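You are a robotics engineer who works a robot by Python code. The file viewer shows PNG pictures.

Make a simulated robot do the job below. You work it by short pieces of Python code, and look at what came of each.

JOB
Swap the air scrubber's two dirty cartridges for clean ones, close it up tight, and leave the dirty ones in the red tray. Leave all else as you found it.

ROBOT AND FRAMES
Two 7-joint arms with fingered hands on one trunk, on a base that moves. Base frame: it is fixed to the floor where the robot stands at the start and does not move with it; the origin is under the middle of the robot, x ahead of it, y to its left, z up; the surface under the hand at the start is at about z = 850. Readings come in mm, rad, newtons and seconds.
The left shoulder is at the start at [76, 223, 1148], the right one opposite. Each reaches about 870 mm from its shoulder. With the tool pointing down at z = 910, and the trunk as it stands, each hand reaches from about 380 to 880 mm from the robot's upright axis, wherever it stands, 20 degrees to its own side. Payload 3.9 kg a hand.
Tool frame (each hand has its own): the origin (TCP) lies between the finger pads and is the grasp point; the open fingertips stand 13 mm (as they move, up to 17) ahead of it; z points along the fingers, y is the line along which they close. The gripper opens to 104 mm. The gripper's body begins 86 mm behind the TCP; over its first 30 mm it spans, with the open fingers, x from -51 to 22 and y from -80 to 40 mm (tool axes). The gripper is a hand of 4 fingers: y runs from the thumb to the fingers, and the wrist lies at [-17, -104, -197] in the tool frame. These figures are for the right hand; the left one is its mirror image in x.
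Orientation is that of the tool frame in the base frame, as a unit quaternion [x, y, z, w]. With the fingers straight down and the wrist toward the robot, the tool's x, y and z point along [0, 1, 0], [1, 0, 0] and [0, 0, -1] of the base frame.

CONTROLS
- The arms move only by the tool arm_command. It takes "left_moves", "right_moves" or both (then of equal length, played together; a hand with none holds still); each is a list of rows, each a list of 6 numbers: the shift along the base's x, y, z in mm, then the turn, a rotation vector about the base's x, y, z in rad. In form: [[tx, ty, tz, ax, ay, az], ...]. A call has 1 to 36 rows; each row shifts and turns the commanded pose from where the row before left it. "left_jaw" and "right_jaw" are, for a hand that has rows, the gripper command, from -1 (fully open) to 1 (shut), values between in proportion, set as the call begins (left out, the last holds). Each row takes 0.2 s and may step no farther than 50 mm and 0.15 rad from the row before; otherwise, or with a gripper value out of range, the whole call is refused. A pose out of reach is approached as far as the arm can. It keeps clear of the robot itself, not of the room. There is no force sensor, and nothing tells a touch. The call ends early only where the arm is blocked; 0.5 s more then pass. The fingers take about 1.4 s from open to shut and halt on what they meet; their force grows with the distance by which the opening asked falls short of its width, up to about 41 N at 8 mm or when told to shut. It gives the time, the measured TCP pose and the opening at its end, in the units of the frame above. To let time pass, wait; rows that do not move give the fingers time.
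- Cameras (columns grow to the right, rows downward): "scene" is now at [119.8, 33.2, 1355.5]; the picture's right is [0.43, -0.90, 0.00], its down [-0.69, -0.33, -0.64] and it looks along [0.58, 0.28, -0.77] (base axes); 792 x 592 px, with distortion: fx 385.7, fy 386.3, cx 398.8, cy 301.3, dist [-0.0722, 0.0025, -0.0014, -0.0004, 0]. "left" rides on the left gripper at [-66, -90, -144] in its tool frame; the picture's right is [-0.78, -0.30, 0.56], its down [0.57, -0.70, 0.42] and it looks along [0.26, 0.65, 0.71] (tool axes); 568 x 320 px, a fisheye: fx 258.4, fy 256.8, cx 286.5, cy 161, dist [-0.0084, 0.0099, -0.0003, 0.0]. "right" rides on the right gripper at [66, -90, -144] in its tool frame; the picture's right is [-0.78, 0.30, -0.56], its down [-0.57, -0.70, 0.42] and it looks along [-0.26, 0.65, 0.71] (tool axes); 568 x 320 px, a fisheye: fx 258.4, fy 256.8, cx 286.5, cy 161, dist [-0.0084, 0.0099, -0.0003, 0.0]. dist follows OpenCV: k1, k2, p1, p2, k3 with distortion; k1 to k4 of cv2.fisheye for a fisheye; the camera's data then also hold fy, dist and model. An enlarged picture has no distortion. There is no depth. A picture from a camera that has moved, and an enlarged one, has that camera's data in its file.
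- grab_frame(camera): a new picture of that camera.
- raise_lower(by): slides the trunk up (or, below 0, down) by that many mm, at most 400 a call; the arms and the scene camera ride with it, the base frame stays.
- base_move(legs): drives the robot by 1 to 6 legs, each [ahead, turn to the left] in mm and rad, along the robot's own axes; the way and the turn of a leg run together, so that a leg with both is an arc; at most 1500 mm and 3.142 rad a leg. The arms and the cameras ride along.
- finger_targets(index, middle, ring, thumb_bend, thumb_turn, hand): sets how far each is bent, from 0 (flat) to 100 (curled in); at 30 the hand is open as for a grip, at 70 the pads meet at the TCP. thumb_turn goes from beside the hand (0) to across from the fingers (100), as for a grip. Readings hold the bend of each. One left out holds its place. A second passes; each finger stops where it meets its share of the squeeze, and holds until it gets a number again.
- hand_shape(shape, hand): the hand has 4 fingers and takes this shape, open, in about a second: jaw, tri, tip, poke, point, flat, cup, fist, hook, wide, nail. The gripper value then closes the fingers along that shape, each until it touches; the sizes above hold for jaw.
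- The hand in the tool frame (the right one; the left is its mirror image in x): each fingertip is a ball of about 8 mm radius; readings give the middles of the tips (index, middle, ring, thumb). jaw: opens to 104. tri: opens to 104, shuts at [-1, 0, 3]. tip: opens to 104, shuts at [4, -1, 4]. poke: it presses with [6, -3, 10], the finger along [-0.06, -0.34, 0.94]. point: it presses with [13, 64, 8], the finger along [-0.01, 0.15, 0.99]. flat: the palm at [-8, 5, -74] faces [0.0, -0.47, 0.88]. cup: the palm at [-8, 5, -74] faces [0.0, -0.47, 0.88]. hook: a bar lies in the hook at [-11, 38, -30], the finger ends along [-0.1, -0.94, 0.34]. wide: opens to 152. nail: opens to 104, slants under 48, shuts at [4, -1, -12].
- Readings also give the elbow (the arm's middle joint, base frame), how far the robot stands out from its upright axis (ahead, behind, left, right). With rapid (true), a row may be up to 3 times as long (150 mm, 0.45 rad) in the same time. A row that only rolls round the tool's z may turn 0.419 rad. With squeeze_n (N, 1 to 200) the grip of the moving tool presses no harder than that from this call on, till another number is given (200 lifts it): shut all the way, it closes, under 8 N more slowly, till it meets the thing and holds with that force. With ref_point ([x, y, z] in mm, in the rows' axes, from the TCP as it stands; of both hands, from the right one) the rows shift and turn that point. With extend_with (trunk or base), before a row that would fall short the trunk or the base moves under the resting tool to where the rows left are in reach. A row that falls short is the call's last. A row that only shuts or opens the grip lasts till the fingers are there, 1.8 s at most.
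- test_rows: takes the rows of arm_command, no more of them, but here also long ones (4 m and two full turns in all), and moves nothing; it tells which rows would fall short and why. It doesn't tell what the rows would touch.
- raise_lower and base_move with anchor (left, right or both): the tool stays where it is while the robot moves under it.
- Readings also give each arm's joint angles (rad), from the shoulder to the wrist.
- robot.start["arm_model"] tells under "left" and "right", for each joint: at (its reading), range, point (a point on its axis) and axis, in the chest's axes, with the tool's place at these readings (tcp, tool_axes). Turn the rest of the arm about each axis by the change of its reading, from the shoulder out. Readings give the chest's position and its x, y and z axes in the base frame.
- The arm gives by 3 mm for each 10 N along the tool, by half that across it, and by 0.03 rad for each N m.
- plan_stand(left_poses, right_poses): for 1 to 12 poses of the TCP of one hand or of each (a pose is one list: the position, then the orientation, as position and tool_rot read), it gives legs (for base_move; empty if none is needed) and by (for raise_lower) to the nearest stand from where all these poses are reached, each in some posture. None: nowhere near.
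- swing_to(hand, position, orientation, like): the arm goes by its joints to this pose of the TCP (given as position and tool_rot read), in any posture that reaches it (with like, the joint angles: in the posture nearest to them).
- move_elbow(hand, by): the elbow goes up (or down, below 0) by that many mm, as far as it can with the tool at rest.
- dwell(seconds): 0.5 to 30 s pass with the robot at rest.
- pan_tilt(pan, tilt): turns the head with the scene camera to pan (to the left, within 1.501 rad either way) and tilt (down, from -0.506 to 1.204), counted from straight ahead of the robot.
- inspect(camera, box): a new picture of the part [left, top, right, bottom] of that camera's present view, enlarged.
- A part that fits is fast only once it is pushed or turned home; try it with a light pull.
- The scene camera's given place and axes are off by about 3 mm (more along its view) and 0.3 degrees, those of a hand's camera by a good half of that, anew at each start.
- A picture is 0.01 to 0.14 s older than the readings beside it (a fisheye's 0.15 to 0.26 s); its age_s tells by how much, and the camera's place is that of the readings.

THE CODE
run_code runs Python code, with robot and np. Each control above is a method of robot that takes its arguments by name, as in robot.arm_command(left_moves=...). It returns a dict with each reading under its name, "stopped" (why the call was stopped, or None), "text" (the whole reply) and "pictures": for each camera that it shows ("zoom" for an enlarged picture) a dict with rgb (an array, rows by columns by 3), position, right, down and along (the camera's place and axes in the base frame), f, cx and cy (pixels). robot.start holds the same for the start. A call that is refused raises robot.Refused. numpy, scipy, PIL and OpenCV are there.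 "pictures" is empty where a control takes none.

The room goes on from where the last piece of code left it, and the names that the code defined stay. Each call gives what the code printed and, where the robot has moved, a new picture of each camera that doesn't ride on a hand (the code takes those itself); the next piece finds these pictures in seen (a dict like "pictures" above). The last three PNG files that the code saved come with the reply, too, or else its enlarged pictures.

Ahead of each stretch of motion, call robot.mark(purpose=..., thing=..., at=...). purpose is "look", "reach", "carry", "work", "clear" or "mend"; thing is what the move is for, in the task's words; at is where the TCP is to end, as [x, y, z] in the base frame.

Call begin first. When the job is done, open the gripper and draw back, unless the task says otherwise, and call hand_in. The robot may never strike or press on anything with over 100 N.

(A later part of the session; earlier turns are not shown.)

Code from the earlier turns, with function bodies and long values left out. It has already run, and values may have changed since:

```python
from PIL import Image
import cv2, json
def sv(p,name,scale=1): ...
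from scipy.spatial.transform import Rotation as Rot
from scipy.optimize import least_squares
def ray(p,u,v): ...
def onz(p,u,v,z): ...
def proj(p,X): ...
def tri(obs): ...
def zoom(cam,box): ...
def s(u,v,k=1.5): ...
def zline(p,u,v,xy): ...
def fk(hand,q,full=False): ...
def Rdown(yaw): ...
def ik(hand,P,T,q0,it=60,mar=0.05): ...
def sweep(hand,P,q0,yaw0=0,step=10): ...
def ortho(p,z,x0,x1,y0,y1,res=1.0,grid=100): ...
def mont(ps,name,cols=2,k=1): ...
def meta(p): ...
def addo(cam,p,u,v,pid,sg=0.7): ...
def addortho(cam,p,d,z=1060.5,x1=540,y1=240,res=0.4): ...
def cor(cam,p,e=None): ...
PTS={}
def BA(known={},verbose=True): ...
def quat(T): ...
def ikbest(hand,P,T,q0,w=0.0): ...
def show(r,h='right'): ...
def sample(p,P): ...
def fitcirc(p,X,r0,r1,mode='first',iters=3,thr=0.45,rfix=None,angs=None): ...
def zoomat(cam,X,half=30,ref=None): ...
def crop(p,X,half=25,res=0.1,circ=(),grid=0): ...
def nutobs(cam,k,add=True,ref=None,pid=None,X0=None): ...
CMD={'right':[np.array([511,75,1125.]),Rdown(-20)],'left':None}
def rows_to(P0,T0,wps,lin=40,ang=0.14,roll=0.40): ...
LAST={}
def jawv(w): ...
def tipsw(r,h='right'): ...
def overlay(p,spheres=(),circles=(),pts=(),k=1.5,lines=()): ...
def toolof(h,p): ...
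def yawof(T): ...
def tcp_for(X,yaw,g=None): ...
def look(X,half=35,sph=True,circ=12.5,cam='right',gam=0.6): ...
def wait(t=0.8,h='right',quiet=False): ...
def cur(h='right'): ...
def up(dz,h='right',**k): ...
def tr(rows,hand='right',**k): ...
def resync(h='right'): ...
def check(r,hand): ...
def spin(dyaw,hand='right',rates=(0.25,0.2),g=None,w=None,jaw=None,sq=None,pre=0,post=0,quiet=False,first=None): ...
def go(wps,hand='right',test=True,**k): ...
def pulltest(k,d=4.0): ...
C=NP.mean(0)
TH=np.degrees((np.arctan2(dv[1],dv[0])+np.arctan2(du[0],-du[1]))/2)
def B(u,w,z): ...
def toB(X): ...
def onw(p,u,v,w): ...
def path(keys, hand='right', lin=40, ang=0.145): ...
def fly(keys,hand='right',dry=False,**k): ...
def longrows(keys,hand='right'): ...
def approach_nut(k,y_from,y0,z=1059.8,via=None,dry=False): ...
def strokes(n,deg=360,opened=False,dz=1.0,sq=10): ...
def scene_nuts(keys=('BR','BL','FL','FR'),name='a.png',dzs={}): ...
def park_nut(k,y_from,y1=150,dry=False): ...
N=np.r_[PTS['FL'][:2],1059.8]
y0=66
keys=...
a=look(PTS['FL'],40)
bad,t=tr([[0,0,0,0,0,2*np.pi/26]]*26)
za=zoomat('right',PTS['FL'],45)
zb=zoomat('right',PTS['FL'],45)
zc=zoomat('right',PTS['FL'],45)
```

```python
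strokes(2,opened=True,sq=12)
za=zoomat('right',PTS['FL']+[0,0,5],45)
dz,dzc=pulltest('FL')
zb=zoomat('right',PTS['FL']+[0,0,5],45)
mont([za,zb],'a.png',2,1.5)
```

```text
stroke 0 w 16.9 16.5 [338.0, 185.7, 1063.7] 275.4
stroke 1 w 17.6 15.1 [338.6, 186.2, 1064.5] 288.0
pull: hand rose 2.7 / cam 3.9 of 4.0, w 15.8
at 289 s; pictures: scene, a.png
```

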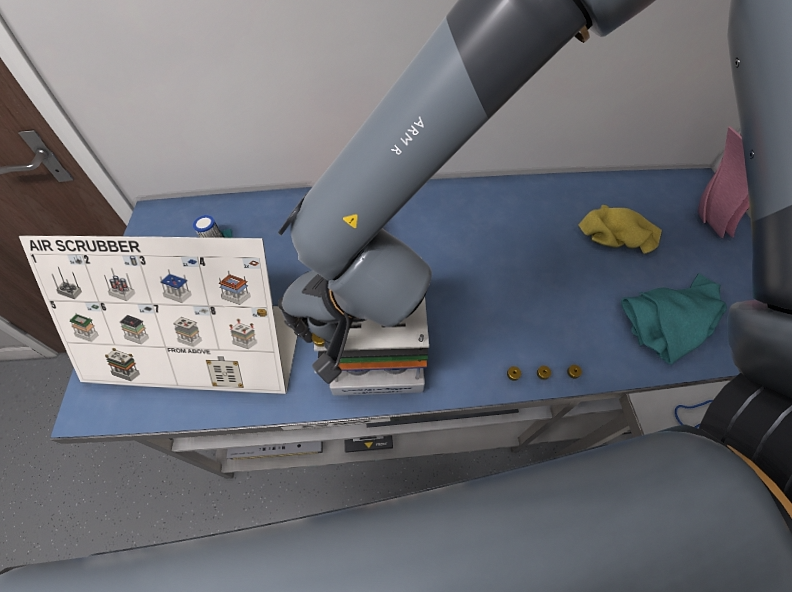

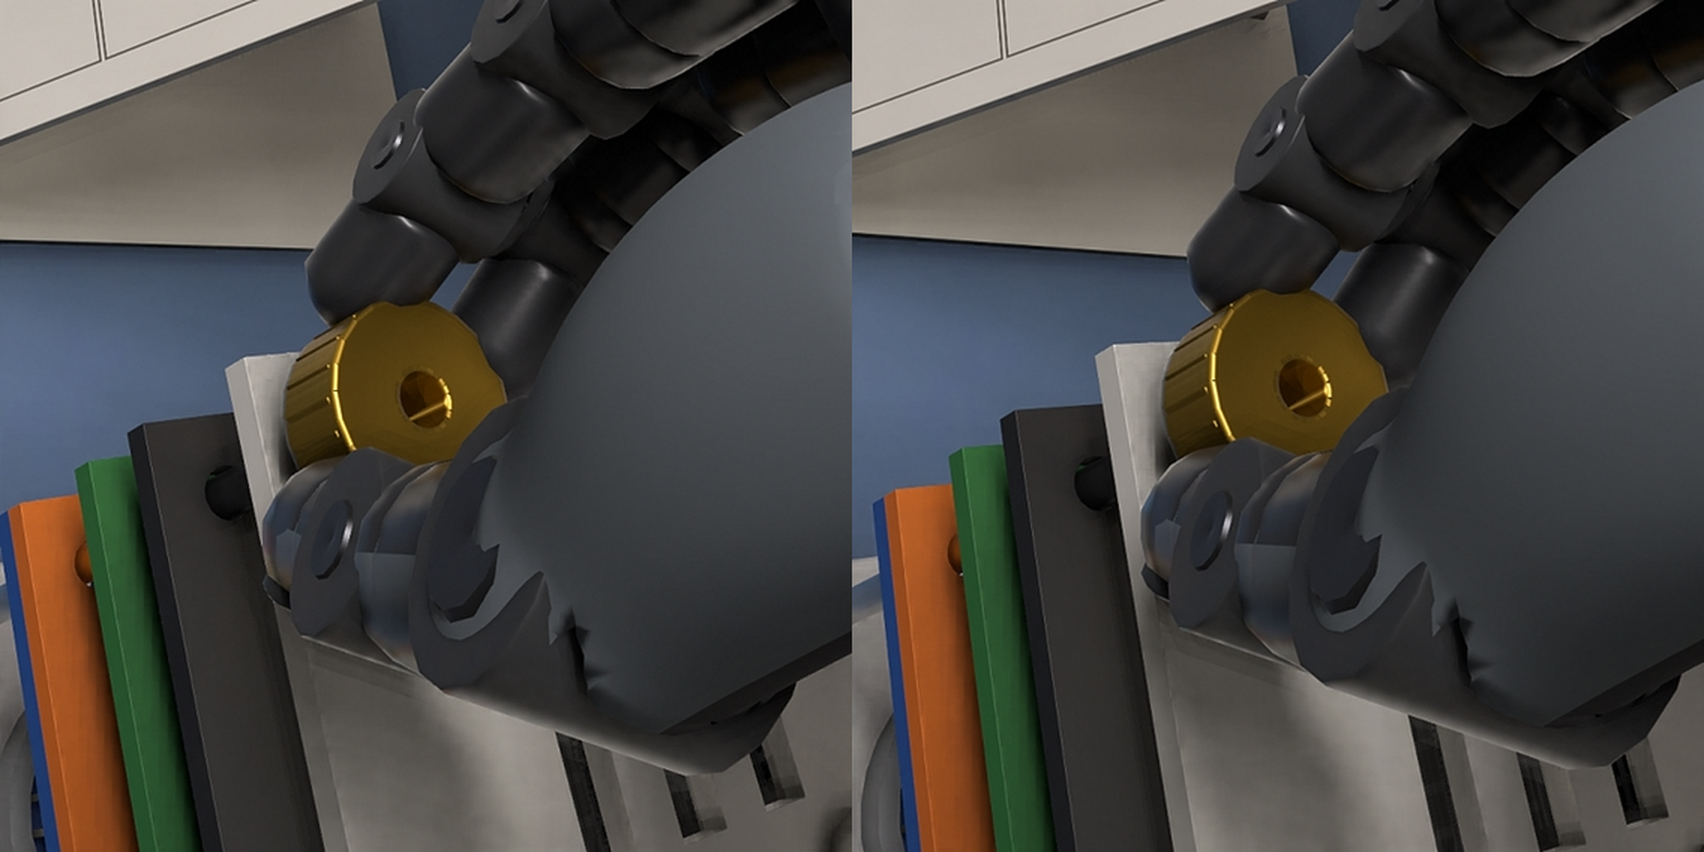

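```python
dz,dzc=pulltest('FL')
zc=zoomat('right',PTS['FL']+[0,0,5],45)
mont([zb,zc],'a.png',2,1.5)
print(park_nut('FL',426,dry=True))
```

```text
pull: hand rose 4.0 / cam 2.8 of 4.0, w 15.2
((42, 'every row is in reach\nright fingertips at the last pose, as now bent (base frame): [[397.0, -83.0, 928.0], [401.0, -64.0, 929.0], [426.0, -51.0, 998.0], [430.0, -83.0, 930.0]]'), 'every row is in reach\nright fingertips at the last pose, as now bent (base frame): [[396.0, -79.0, 858.0], [405.0, -62.0, 859.0], [432.0, -55.0, 928.0], [428.0, -88.0, 860.0]]')
at 290 s; pictures: scene, a.png
```

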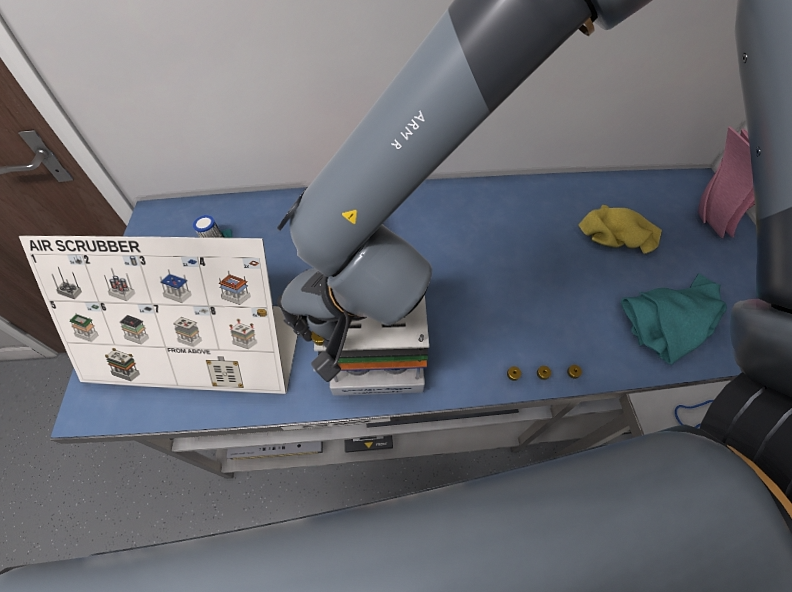

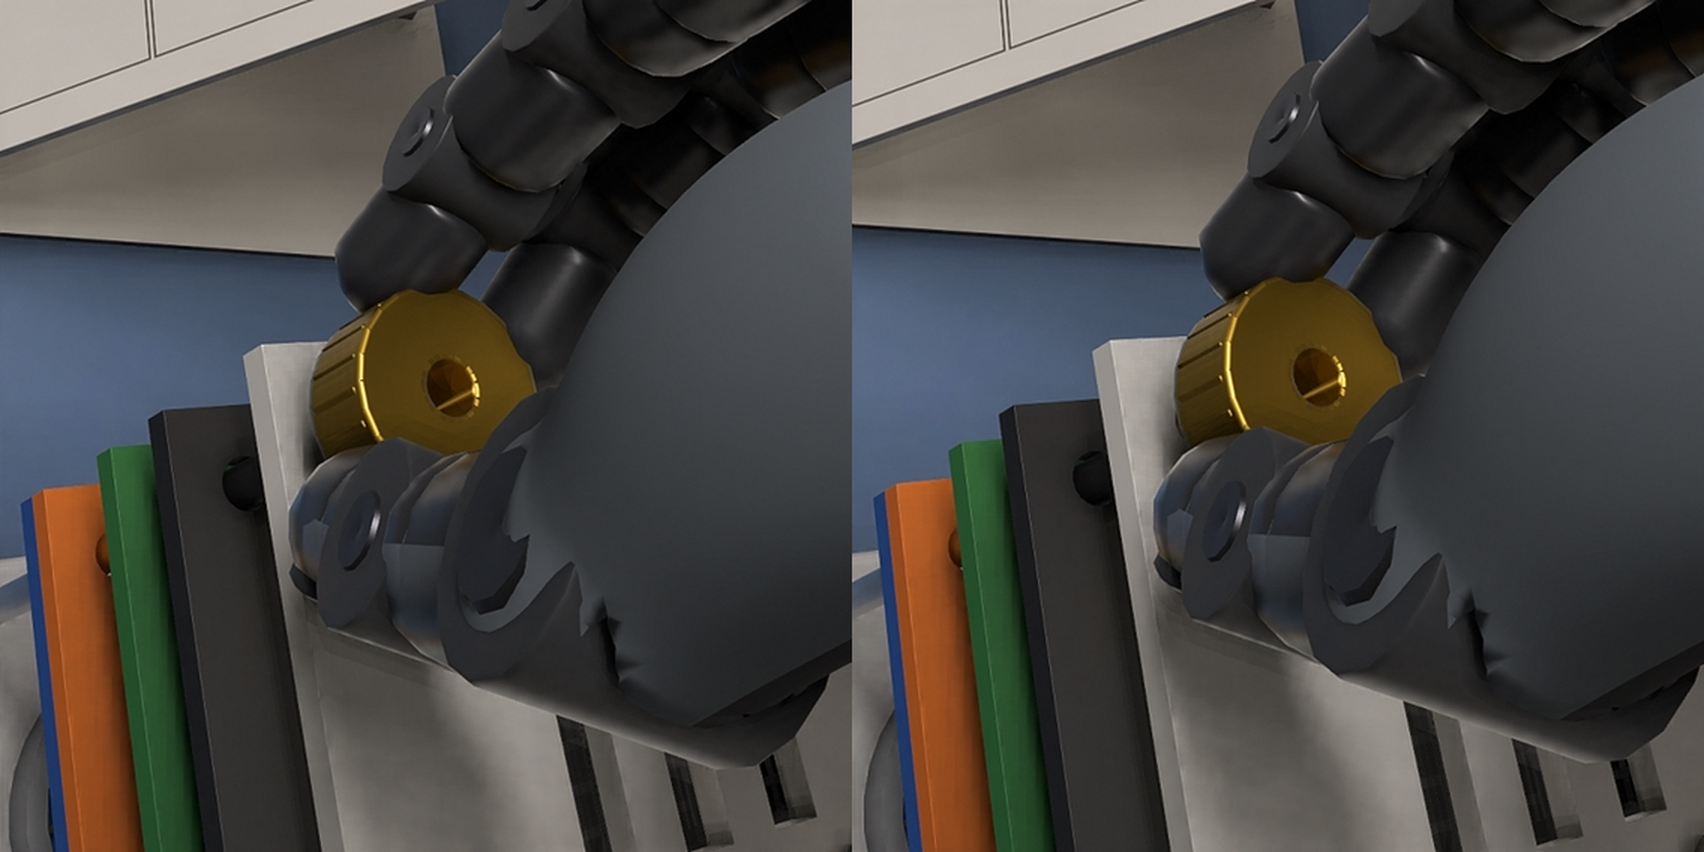

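```python
park_nut('FL',426)
wait(0.5,quiet=True)
ZL=zoom('scene',[305,245,445,365]); sv(ZL,'a.png',1.5)
```

```text
t 299.1 stop None pos [411.9, -78.4, 863.3] yaw 150.93 zax [3.4 2. ] w 16.2 tips [[8.2, 13.8, 4.2], [-11.5, 16.1, 2.5], [-30.0, -5.1, -64.4], [0.0, -17.0, 3.2]] q [1.203, 1.166, -2.161, 1.613, -0.614, 0.777, 0.764] elb [419.7, -307.3, 1334.7] chest [0.7, 0.2, 1344.7]
at 301 s; pictures: scene, a.png
```

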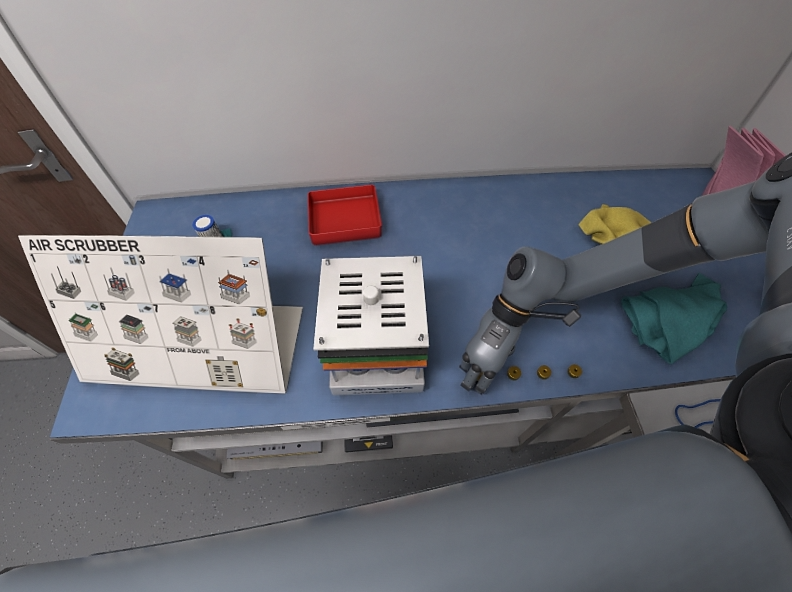

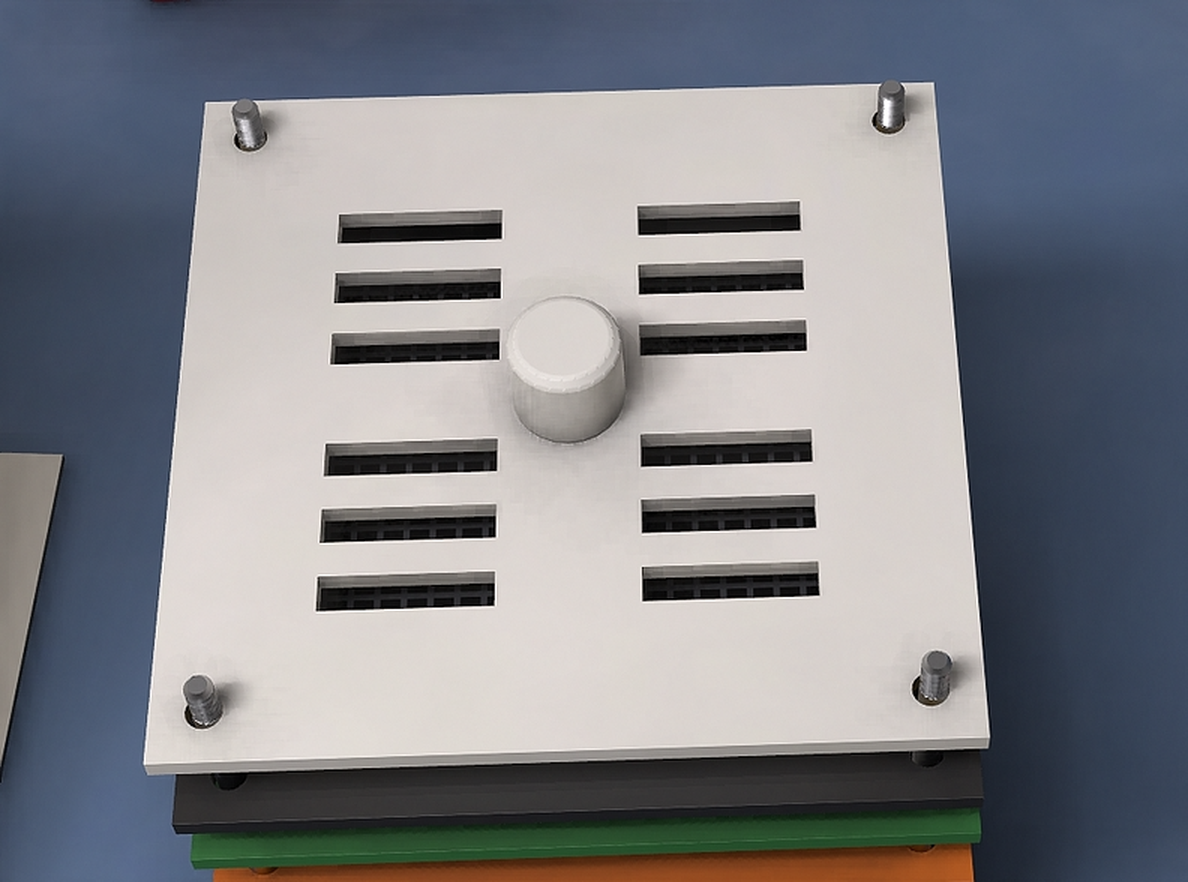

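```python
ZLc=cor('scene',ZL); ps=robot.grab_frame(camera='scene')['pictures']['scene']
KS=('FL','FR','BR','BL')
for k,(u,v),(hu,hv) in zip(KS,[(199,685),(938,661),(891,88),(245,107)],[(203,713),(931,690),(888,120),(250,139)]):
    print(k,'tip',zline(ZLc,*s(u,v),PTS[k]),'hole',zline(ZLc,*s(hu,hv),PTS[k]))
for zz in (1045.5,1047,1048):
    cs=np.array([toB(onz(ZLc,*s(u,v),zz)) for u,v in [(144,765),(990,738),(934,82),(205,102)]]); print(zz,cs[:,:2].ravel(),cs.mean(0))
print('knob top',zline(ZLc,*s(563,338),C), 'dia',np.linalg.norm(onz(ZLc,*s(507,350),1066)-onz(ZLc,*s(622,345),1066)))
ims=[]; ims2=[]
for k in KS:
    zc=cor('scene',zoomat('scene',PTS[k],50,ps))
    ims.append(crop(zc,np.r_[PTS[k][:2],1057.3],12,0.06,[(PTS[k],2)])); ims2.append(crop(zc,np.r_[PTS[k][:2],1047.3],12,0.06,[(PTS[k],3.75)]))
mont(ims+ims2,'a.png',4)
```

```text
FL tip (np.float64(1057.6196407113546), np.float64(0.35275082811349157)) hole (np.float64(1046.5031860112244), np.float64(0.7874465040763355))
FR tip (np.float64(1056.5791287371876), np.float64(0.18738399313092183)) hole (np.float64(1044.0270582215458), np.float64(0.5761615200863538))
BR tip (np.float64(1057.7093041420535), np.float64(0.39049387335300334)) hole (np.float64(1046.3432636909206), np.float64(0.6525970771300309))
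BL tip (np.float64(1057.0470619974767), np.float64(0.030985909577420454)) hole (np.float64(1045.861688080899), np.float64(0.5912407328592953))
1045.5 [-83.79 -82.98  82.26 -83.32  82.74  83.14 -83.63  83.46] [  -0.6     0.08 1045.5 ]
1047 [-83.45 -83.71  82.11 -84.05  82.58  81.91 -83.29  82.22] [  -0.51   -0.91 1047.  ]
1048 [-83.23 -84.2   82.   -84.54  82.47  81.09 -83.07  81.4 ] [  -0.45   -1.56 1048.  ]
knob top (np.float64(1067.8689974465317), np.float64(0.605405310707653)) dia 23.681020063764272
at 301 s; pictures: a.png
```

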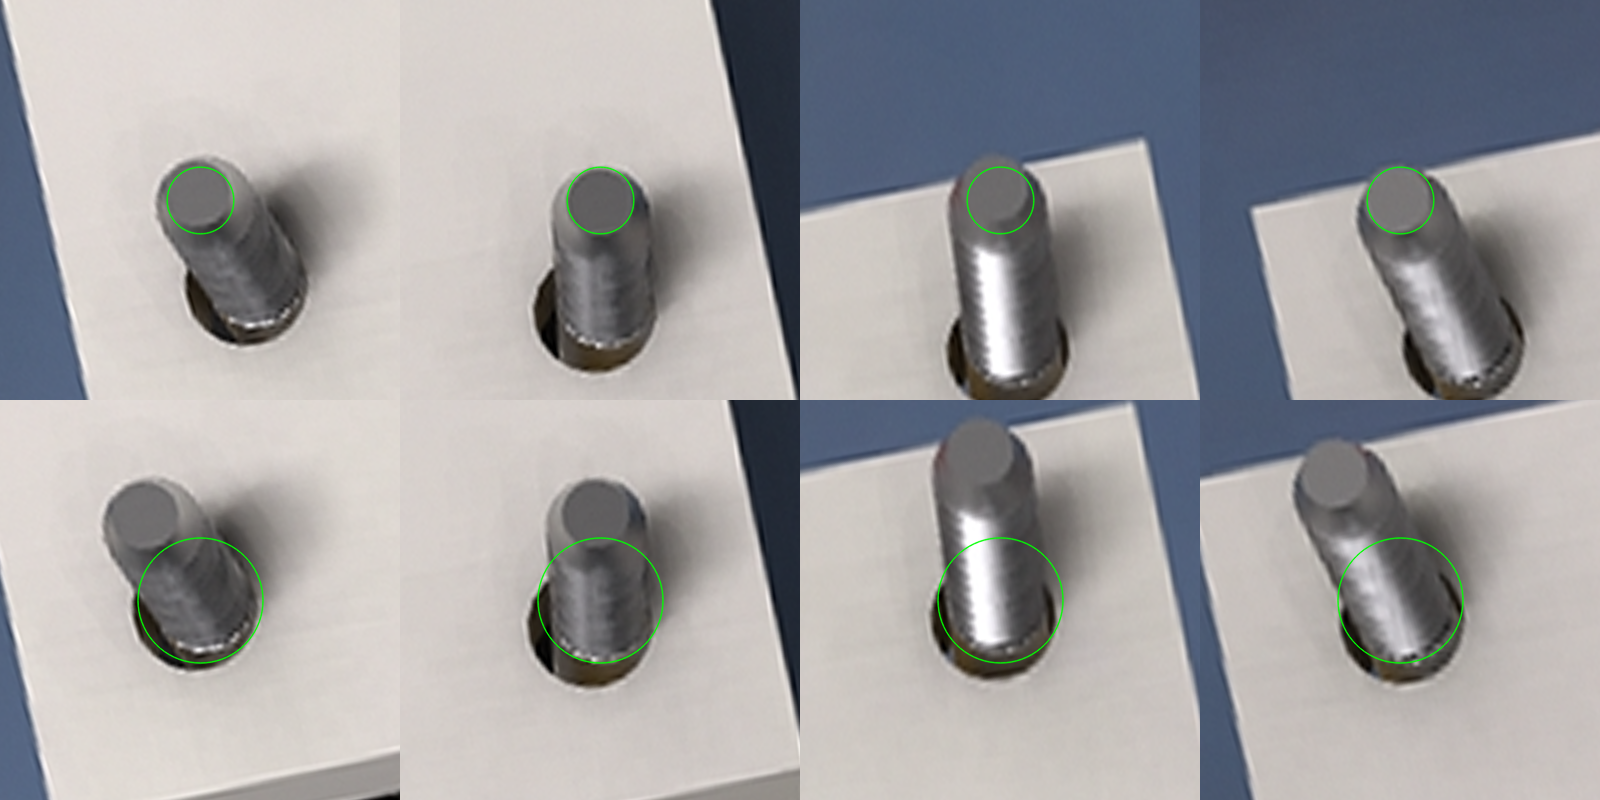

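```python
ROD={k:np.r_[PTS[k][:2],1057.3] for k in KS}
robot.mark(purpose='reach',thing='lid of the air scrubber',at=[426,131,1060])
K=B(-0.6,0,1060); yl=130
keys=[(None,150),(cur()+[0,0,40],150,25),(B(175,-45,1085),142),(B(80,-20,1115),135),(tcp_for(K+[0,-5,42],yl),yl),(tcp_for(K+[0,0,12],yl),yl,15),(tcp_for(K,yl),yl,6)]
print(fly(keys,dry=True))
r=fly(keys,w=40,post=3)
a=look(np.r_[K[:2],1067.8],40,circ=11)
r=go([],jaw=1,sq=20)
wait(0.5)
b=look(np.r_[K[:2],1067.8],40,circ=11)
mont([a,b],'a.png')
```

```text
(17, 'every row is in reach\nright fingertips at the last pose, as now bent (base frame): [[403.0, 143.0, 1056.0], [417.0, 156.0, 1056.0], [453.0, 144.0, 1114.0], [443.0, 111.0, 1057.0]]')
t 305.2 stop None pos [426.4, 130.1, 1060.1] yaw 131.22 zax [-0.7  1.9] w 39.4 tips [[8.9, 28.9, 3.8], [-11.1, 27.8, 4.1], [-29.4, -7.6, -53.1], [0.1, -28.7, 2.9]] q [1.642, 1.035, -2.021, 1.775, -0.543, 0.712, 1.553] elb [443.5, -232.8, 1421.9] chest [-0.4, 0.8, 1347.5]
tool [ 425.58  131.92 1059.14] yaw 131.36 [0.51 0.97] cmd [ 425.2   129.47 1060.  ]
t 306.9 stop None pos [426.5, 129.8, 1059.8] yaw 131.22 zax [-0.7  1.9] w 14.4 tips [[8.3, 15.6, 4.3], [-10.9, 15.8, 4.2], [-29.9, -7.0, -59.2], [-0.2, -15.7, 2.7]] q [1.642, 1.035, -2.021, 1.775, -0.543, 0.712, 1.552] elb [443.5, -232.8, 1421.9] chest [-0.4, 0.6, 1347.5]
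t 307.4 stop None pos [426.5, 129.8, 1059.9] yaw 131.22 zax [-1.4  3.7] w 14.1 tips [[8.3, 15.6, 4.3], [-10.9, 15.8, 4.2], [-30.8, -5.4, -62.5], [-0.2, -15.7, 2.7]] q [1.642, 1.035, -2.021, 1.775, -0.543, 0.714, 1.552] elb [443.5, -232.8, 1421.9] chest [-0.2, 0.5, 1347.5]
tool [ 425.73  131.6  1058.91] yaw 131.36 [-0.52  1.51] cmd [ 425.2   129.47 1060.  ]
at 307 s; pictures: scene, a.png
```

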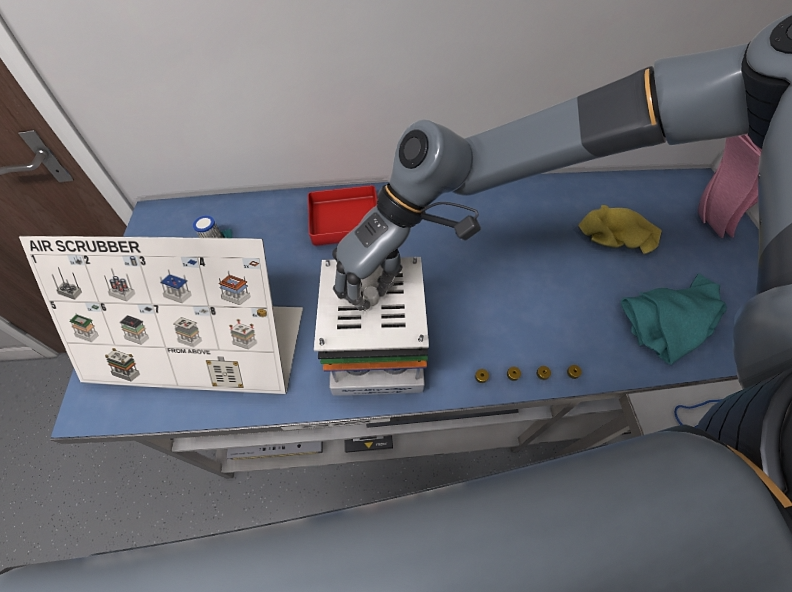

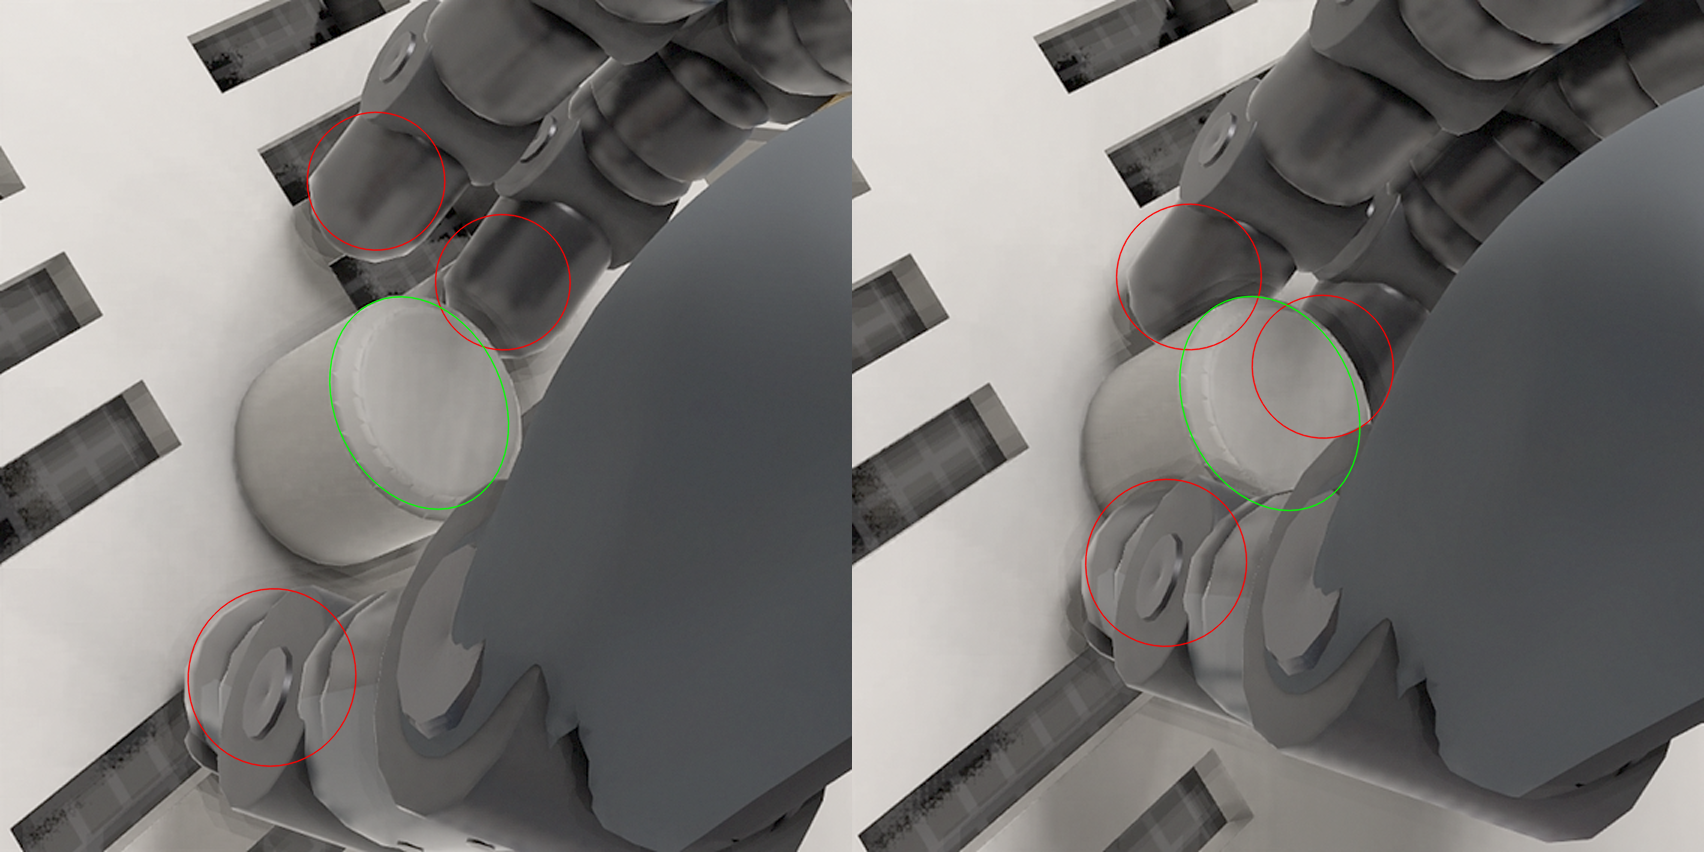

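```python
def fixyaw(h='right'):
    r=LAST['r']; y=yawof(Rot.from_quat(r[h+'_tool_rot']).as_matrix()); d=(y-yawof(CMD[h][1])+180)%360-180
    CMD[h][1]=Rot.from_euler('z',d,degrees=True).as_matrix()@CMD[h][1]; return yawof(CMD[h][1])
yl=fixyaw(); print(yl)
GRAB={'lid':(cur(),yl)}
robot.mark(purpose='carry',thing='lid to the bench',at=[577,-235,868])
r=go([(cur()+[0,0,20],None,5),(cur()+[0,0,32],None,12)],post=1)
wait(0.6)
ZL=zoom('scene',[305,225,445,365]); sv(ZL,'a.png',1.5)
p=robot.grab_frame(camera='right')['pictures']['right']; sv(p,'b.png',2)
```

```text
131.21953689435907
t 309.0 stop None pos [426.8, 129.7, 1091.3] yaw 131.22 zax [-0.7  1.9] w 14.0 tips [[7.7, 16.3, 4.3], [-10.9, 15.8, 4.2], [-30.7, -5.0, -63.5], [-0.2, -15.7, 2.7]] q [1.703, 1.077, -2.011, 1.808, -0.541, 0.757, 1.593] elb [436.1, -239.1, 1439.6] chest [-0.2, 0.7, 1347.5]
t 309.6 stop None pos [426.9, 129.7, 1091.0] yaw 131.22 zax [-0.7  1.9] w 14.0 tips [[7.7, 16.3, 4.3], [-10.9, 15.8, 4.2], [-30.7, -5.0, -63.5], [-0.2, -15.7, 2.7]] q [1.703, 1.077, -2.011, 1.808, -0.541, 0.757, 1.593] elb [436.1, -239.1, 1439.6] chest [-0.2, 0.7, 1347.5]
at 310 s; pictures: scene, a.png, b.png
```

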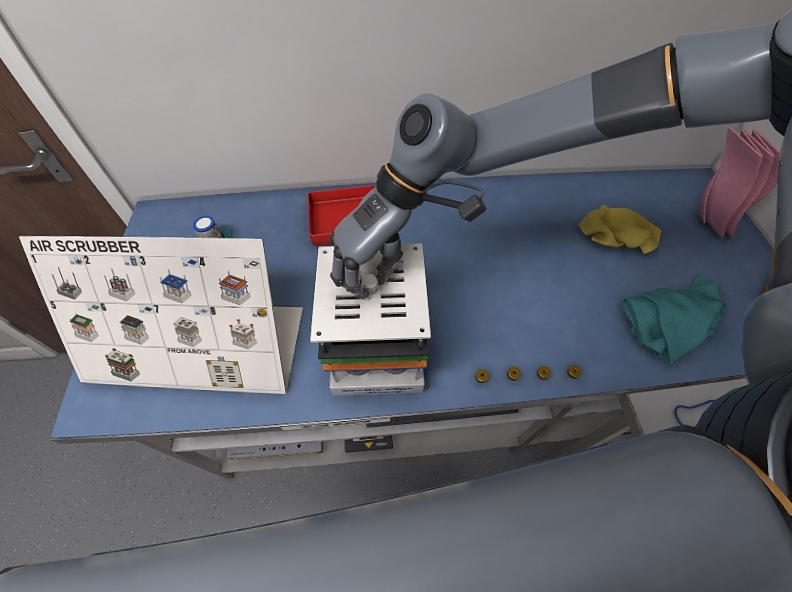

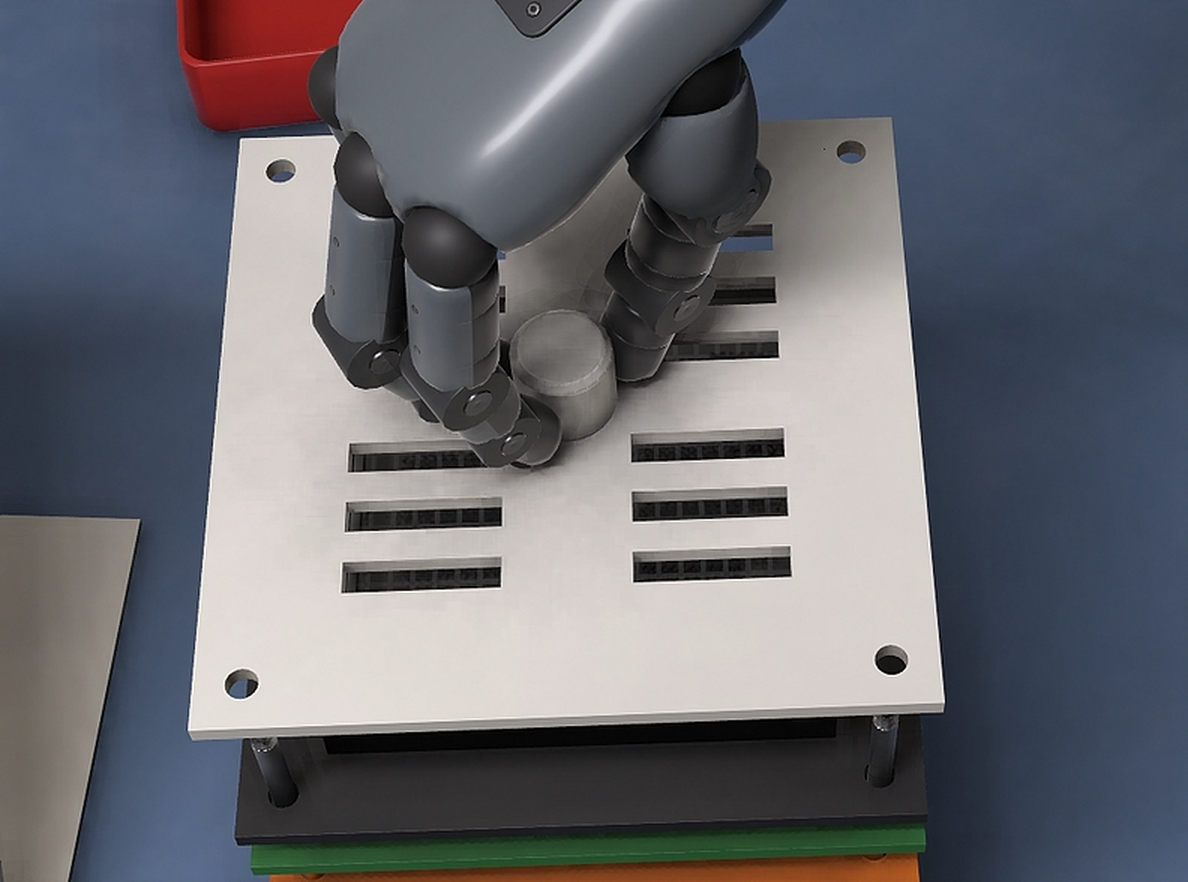

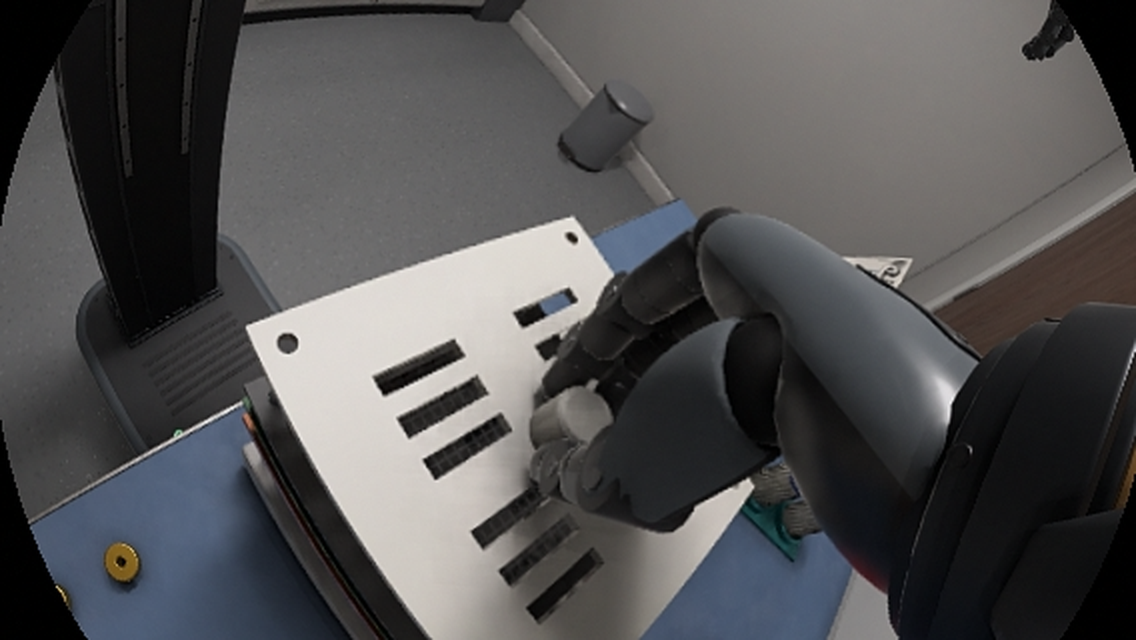

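```python
def RB(): 
    t=np.radians(TH); return np.array([[np.sin(t),np.cos(t),0],[-np.cos(t),np.sin(t),0],[0,0,1.]])
def ppose(x,L):  # x = u,w,z, tilt about u, tilt about w, yaw (mrad) in the scrubber frame; L local pts
    return (np.asarray(L,float)@Rot.from_rotvec(np.array(x[3:6])/1000).as_matrix().T+x[:3])@RB().T+[C[0],C[1],0]
HALF=83.1; RP=72.0
def model(edges='LRBF',holes=True,hr=3.8,half=None,zf=0):
    h=half or HALF; t=np.linspace(-h+2,h-2,60); L=[];N=[]
    for e in edges:
        for a in t:
            if e=='L': L.append([-h,a,0]); N.append([-1,0,0])
            if e=='R': L.append([h,a,0]); N.append([1,0,0])
            if e=='B': L.append([a,h,0]); N.append([0,1,0])
            if e=='F': L.append([a,-h,zf]); N.append([0,-1,0])
    if holes:
        for su in (-1,1):
            for sw in (-1,1):
                for an in np.radians(np.arange(0,360,15)):
                    L.append([su*RP+hr*np.cos(an),sw*RP+hr*np.sin(an),0]); N.append([-np.cos(an),-np.sin(an),0])
    return np.array(L),np.array(N)
def fitplate(pics,x0,free=(0,1,2,3,4,5),rng=(4,2,1,0.7),mod=None,prior=None,verbose=True):
    L,Nn=mod or model(); x=np.array(x0,float); free=list(free)
    if isinstance(pics,dict): pics=[pics]
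    for R_ in rng:
        data=[]; ss=np.arange(-R_,R_+1e-6,0.05)
        for p in pics:
            P=ppose(x,(L[:,None,:]+ss[None,:,None]*Nn[:,None,:]).reshape(-1,3)).reshape(len(L),len(ss),3)
            uv=proj(p,P.reshape(-1,3)).reshape(len(L),len(ss),2); H,W=p['rgb'].shape[:2]
            ins=((uv[...,0]>1)&(uv[...,0]<W-2)&(uv[...,1]>1)&(uv[...,1]<H-2)).all(1)
            I=cv2.GaussianBlur(sample(p,P),(0,0),sigmaX=2.5,sigmaY=0.01); g=np.linalg.norm(np.gradient(I,axis=1),axis=2)
            for i in np.where(ins)[0]:
                gi=g[i]; m=gi.max()
                if m<0.6: continue
                pk=[j for j in range(1,len(gi)-1) if gi[j]>=gi[j-1] and gi[j]>gi[j+1] and gi[j]>0.35*m]
                if not pk: continue
                j=min(pk,key=lambda j:abs(ss[j])/R_-gi[j]/m); o,d=ray(p,*uv[i,j]); data.append((i,o,d))
        idx=np.array([d[0] for d in data]); O=np.array([d[1] for d in data]); D=np.array([d[2] for d in data])
        Tn=np.cross(Nn[idx],[0,0,1.])
        def res(y):
            xx=x.copy(); xx[free]=y; P=ppose(xx,L[idx]); T=ppose(xx,L[idx]+Tn)-P; n=np.cross(D,T); n/=np.linalg.norm(n,axis=1)[:,None]
            r_=((P-O)*n).sum(1)
            return r_ if prior is None else np.r_[r_,np.repeat((xx-np.array(x0))/np.array(prior)*0.15/2,4)]
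        so=least_squares(res,x[free],loss='cauchy',f_scale=max(0.1,R_/8)); x[free]=so.x
    if verbose: print('plate u %.2f w %.2f z %.2f tiltu %.1f tiltw %.1f yaw %.1f mrad'%tuple(x),'inl',int((np.abs(so.fun)<0.2).sum()),'/',len(L)*len(pics))
    return x
def plate_over(p,x,k=1.5,extra=()):
    h=HALF; sq=ppose(x,[[-h,-h,0],[h,-h,0],[h,h,0],[-h,h,0],[-h,-h,0]])
    hs=ppose(x,[[a*RP,b*RP,0] for a in(-1,1) for b in (-1,1)])
    return overlay(p,circles=[(c,3.8) for c in hs]+list(extra),lines=[sq],k=k)
x=fitplate(ZLc,[0,0,1045.5,0,0,0]); x=fitplate(ZLc,[0,0,1045.5,0,0,0],free=(0,1,5))
ZLc2=cor('scene',ZL)
x=fitplate(ZLc2,[0,0,1077,0,0,0]); x2=fitplate(ZLc2,[0,0,1077,0,0,0],free=(0,1,5))
Image.fromarray(plate_over(ZLc2,x)).save('a.png')
print([toB(ROD[k]) for k in KS])
```

```text
plate u -0.72 w 0.04 z 1045.79 tiltu 0.6 tiltw -0.1 yaw -2.3 mrad inl 310 / 336
plate u -0.74 w 0.21 z 1045.50 tiltu 0.0 tiltw 0.0 yaw -2.3 mrad inl 298 / 336
plate u -0.50 w -0.15 z 1077.25 tiltu 27.3 tiltw -5.8 yaw 1.5 mrad inl 281 / 336
plate u -0.45 w -1.16 z 1077.00 tiltu 0.0 tiltw 0.0 yaw 4.3 mrad inl 175 / 336
[array([ -72.11,  -72.25, 1057.3 ]), array([  72.07,  -71.66, 1057.3 ]), array([  72.12,   71.71, 1057.3 ]), array([ -72.07,   72.2 , 1057.3 ])]
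at 310 s; pictures: a.png
```

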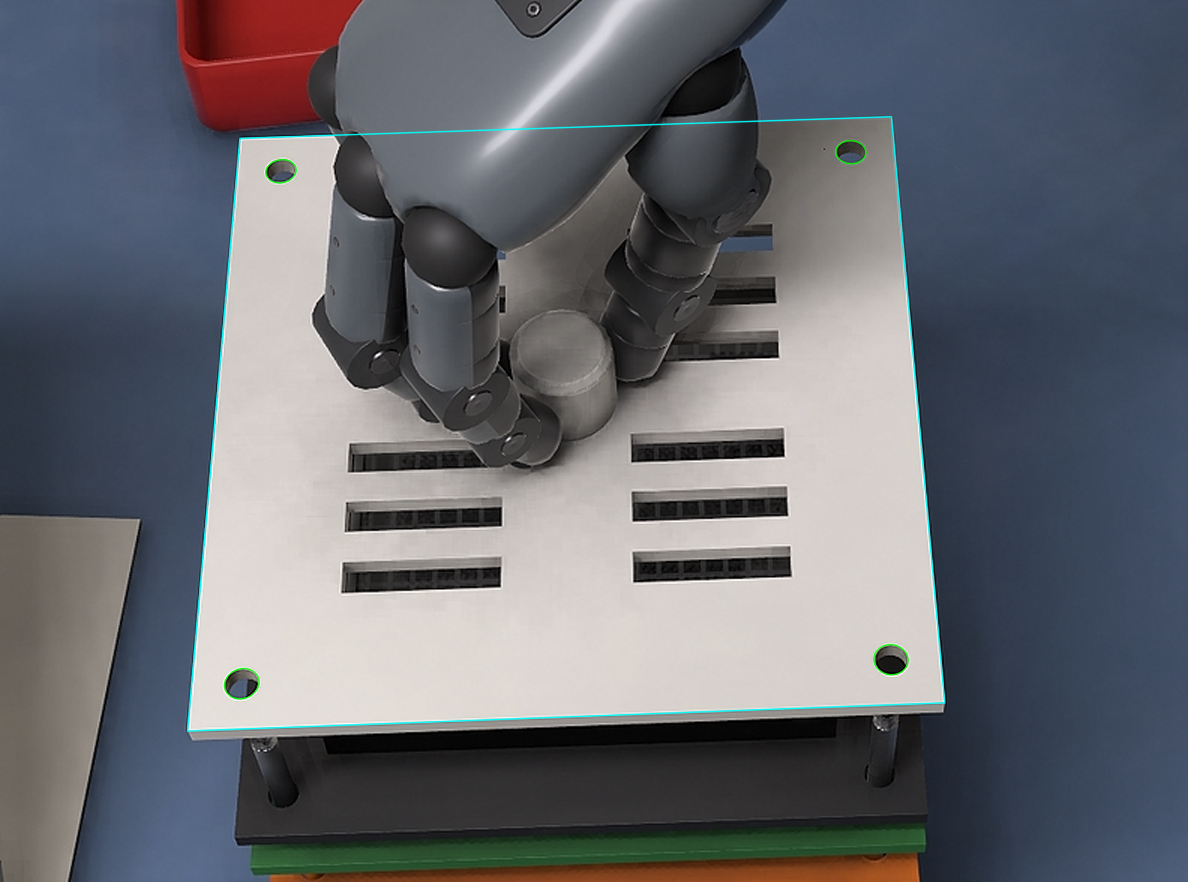

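```python
def rel(name_pos,du,dw,z):  # shift a TCP position in the scrubber frame
    b=toB(name_pos); return B(b[0]+du,b[1]+dw,z)
P0=GRAB['lid'][0]
keys=[(None,yl),(rel(P0,40,5,1104),yl),(rel(P0,230,45,1095),yl),(rel(P0,385,70,940),yl),(rel(P0,390,72,885),yl,25),(rel(P0,390,72,872),yl,8),(rel(P0,390,72,867.5),yl,3)]
print(fly(keys,dry=True))
r=fly(keys,post=1)
robot.mark(purpose='clear',thing='lid',at=[float(v) for v in cur()+[0,0,40]])
r=go([],w=44)
PUT={'lid':(cur(),yl)}
ZB=zoom('scene',[305,245,445,375]); sv(ZB,'a.png',1.5)
```

```text
(20, 'every row is in reach\nright fingertips at the last pose, as now bent (base frame): [[563.0, -229.0, 864.0], [578.0, -218.0, 864.0], [605.0, -220.0, 932.0], [590.0, -248.0, 865.0]]')
t 313.9 stop None pos [579.6, -235.3, 869.6] yaw 131.22 zax [-0.7  1.9] w 13.6 tips [[8.4, 15.4, 4.1], [-10.8, 13.1, 4.9], [-29.6, -3.9, -63.8], [-0.2, -15.7, 2.7]] q [1.016, 1.166, -2.11, 0.904, -0.222, 1.213, 0.49] elb [405.0, -321.0, 1297.6] chest [0.3, -0.5, 1346.4]
t 315.5 stop None pos [579.7, -236.8, 868.8] yaw 131.22 zax [-0.7  1.9] w 42.3 tips [[9.1, 30.2, 3.7], [-10.6, 29.8, 3.7], [-29.7, -7.5, -54.1], [0.1, -32.1, 2.4]] q [1.014, 1.166, -2.108, 0.906, -0.223, 1.21, 0.492] elb [405.3, -321.2, 1298.6] chest [0.0, -0.3, 1346.4]
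at 316 s; pictures: scene, a.png
```

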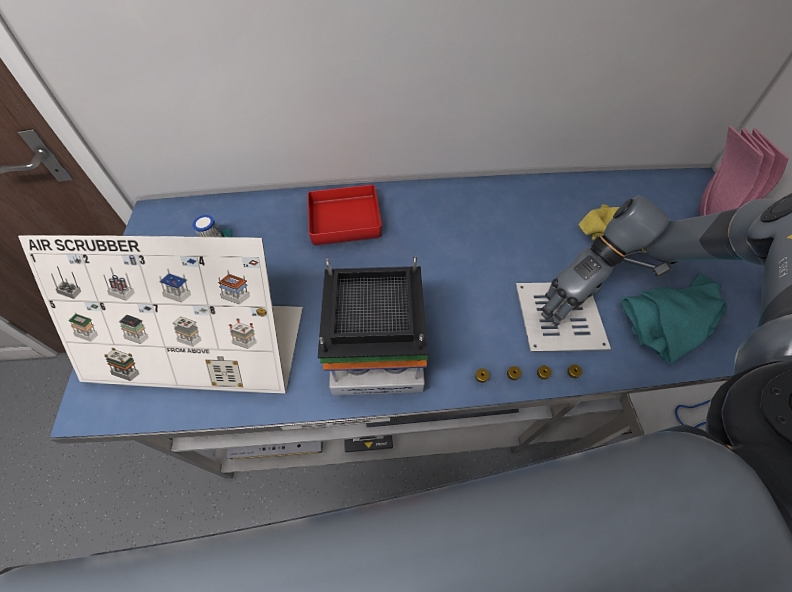

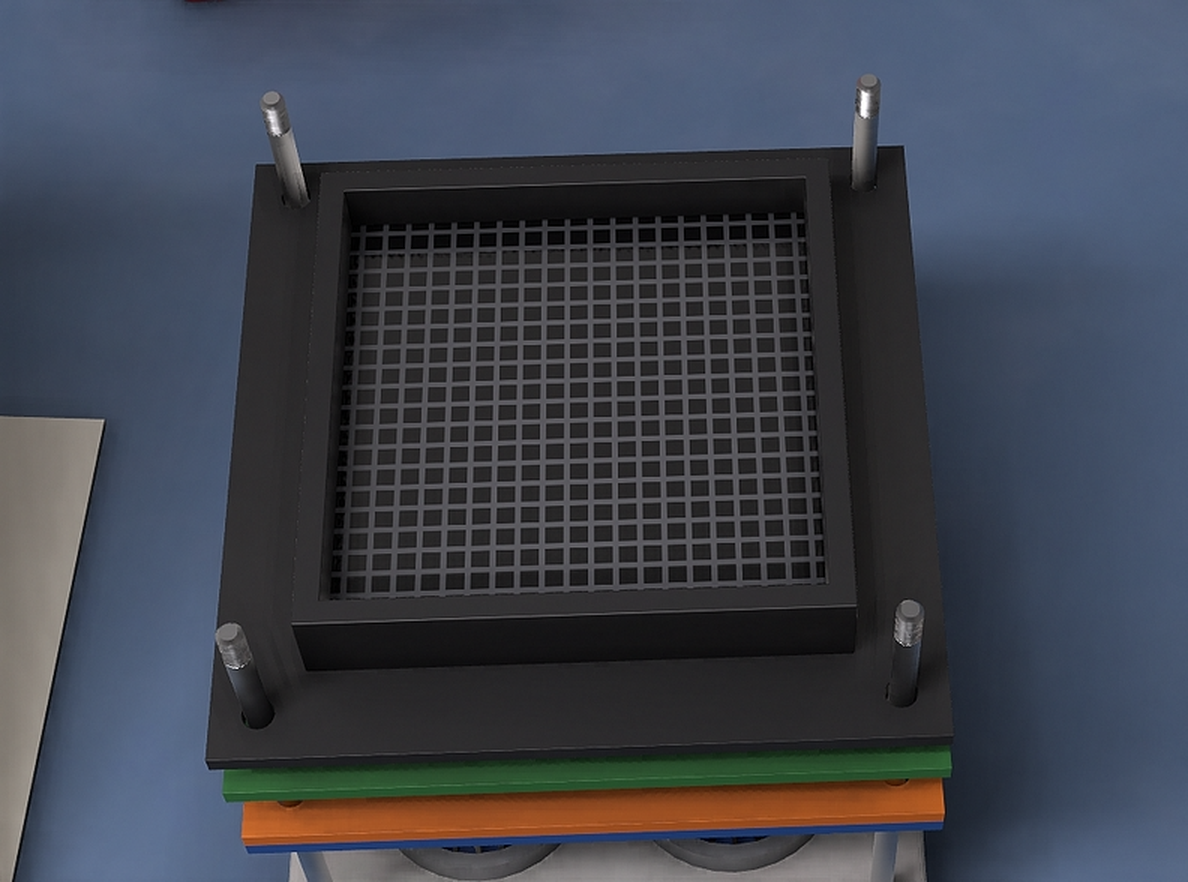

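```python
ZBc=cor('scene',ZB)
x=fitplate(ZBc,[0,0,1017.7,0,0,0])
print('wall outer top',[toB(onz(ZBc,*s(u,v),1041)) for u,v in [(293,623),(856,604),(828,158),(321,172)]])
print('wall inner top',[toB(onz(ZBc,*s(u,v),1041)) for u,v in [(319,599),(829,583),(806,178),(345,191)]])
print('wall foot',[toB(onz(ZBc,*s(u,v),1017.8)) for u,v in [(303,670),(854,653)]])
robot.mark(purpose='reach',thing='black filter frame',at=[426,130,1030])
r=fly([(None,yl),(cur()+[0,0,40],yl,25),(B(260,35,1085),112)])
r=robot.hand_shape(shape='wide',hand='right'); LAST['r']=r; show(r)
def jw(w,full=152.): return float(np.clip(1-2*w/full,-1,1))
YF=TH+90
r=fly([(None,112),(B(120,10,1105),106),(B(0,0,1085),YF)],jaw=jw(146),post=1)
wait(0.6); print(np.array([toB(t) for t in tipsw(LAST['r'])]))
ZB=zoom('scene',[295,215,455,375]); sv(ZB,'a.png',1.5)
p=robot.grab_frame(camera='right')['pictures']['right']; sv(p,'b.png',2)
```

```text
plate u -0.25 w 0.16 z 1017.72 tiltu 1.3 tiltw -0.9 yaw -1.0 mrad inl 282 / 336
wall outer top [array([ -61.65,  -61.6 , 1041.  ]), array([  61.52,  -61.52, 1041.  ]), array([  61.85,   61.8 , 1041.  ]), array([ -62.08,   62.11, 1041.  ])]
wall inner top [array([ -56.29,  -55.88, 1041.  ]), array([  55.87,  -56.09, 1041.  ]), array([  56.17,   55.86, 1041.  ]), array([ -55.95,   56.08, 1041.  ])]
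wall foot [array([ -62.86,  -61.4 , 1017.8 ]), array([  61.81,  -61.78, 1017.8 ])]
t 317.7 stop None pos [517.1, -116.3, 1084.6] yaw 111.90 zax [3.9 0.8] w 42.3 tips [[9.1, 30.2, 3.7], [-10.6, 29.8, 3.7], [-29.7, -7.5, -54.1], [0.1, -32.1, 2.4]] q [1.552, 1.737, -2.079, 1.817, -0.586, 0.958, 1.34] elb [328.5, -399.6, 1435.9] chest [1.1, -0.2, 1347.2]
t 318.6 stop None pos [516.0, -116.5, 1086.3] yaw 111.90 zax [2.  0.4] w 149.6 tips [[14.9, 81.5, -13.1], [-10.9, 82.0, -11.7], [-36.5, 73.9, -10.9], [0.0, -82.6, -14.4]] q [1.552, 1.737, -2.079, 1.817, -0.585, 0.958, 1.339] elb [328.5, -399.6, 1435.9] chest [-0.6, 0.4, 1348.4]
t 321.1 stop None pos [427.1, 130.1, 1083.5] yaw 102.17 zax [0. 0.] w 145.9 tips [[14.5, 80.1, -12.0], [-10.5, 81.0, -11.1], [-37.2, 79.2, -13.6], [-0.5, -79.6, -11.6]] q [1.794, 1.155, -2.136, 1.979, -0.698, 0.368, 2.131] elb [424.2, -256.1, 1457.1] chest [-0.4, -0.1, 1348.1]
t 321.7 stop None pos [427.0, 130.2, 1083.5] yaw 102.17 zax [ 0.2 -2. ] w 145.9 tips [[14.5, 80.1, -12.0], [-10.5, 81.0, -11.1], [-37.2, 79.2, -13.6], [-0.5, -79.6, -11.6]] q [1.794, 1.155, -2.136, 1.979, -0.698, 0.368, 2.131] elb [424.2, -256.1, 1457.1] chest [-0.5, 0.2, 1348.1]
[[ -79.73  -13.5  1095.34]
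 [ -80.57   11.5  1094.44]
 [ -78.71   38.2  1096.93]
 [  80.01    1.14 1095.26]]
at 322 s; pictures: scene, a.png, b.png
```

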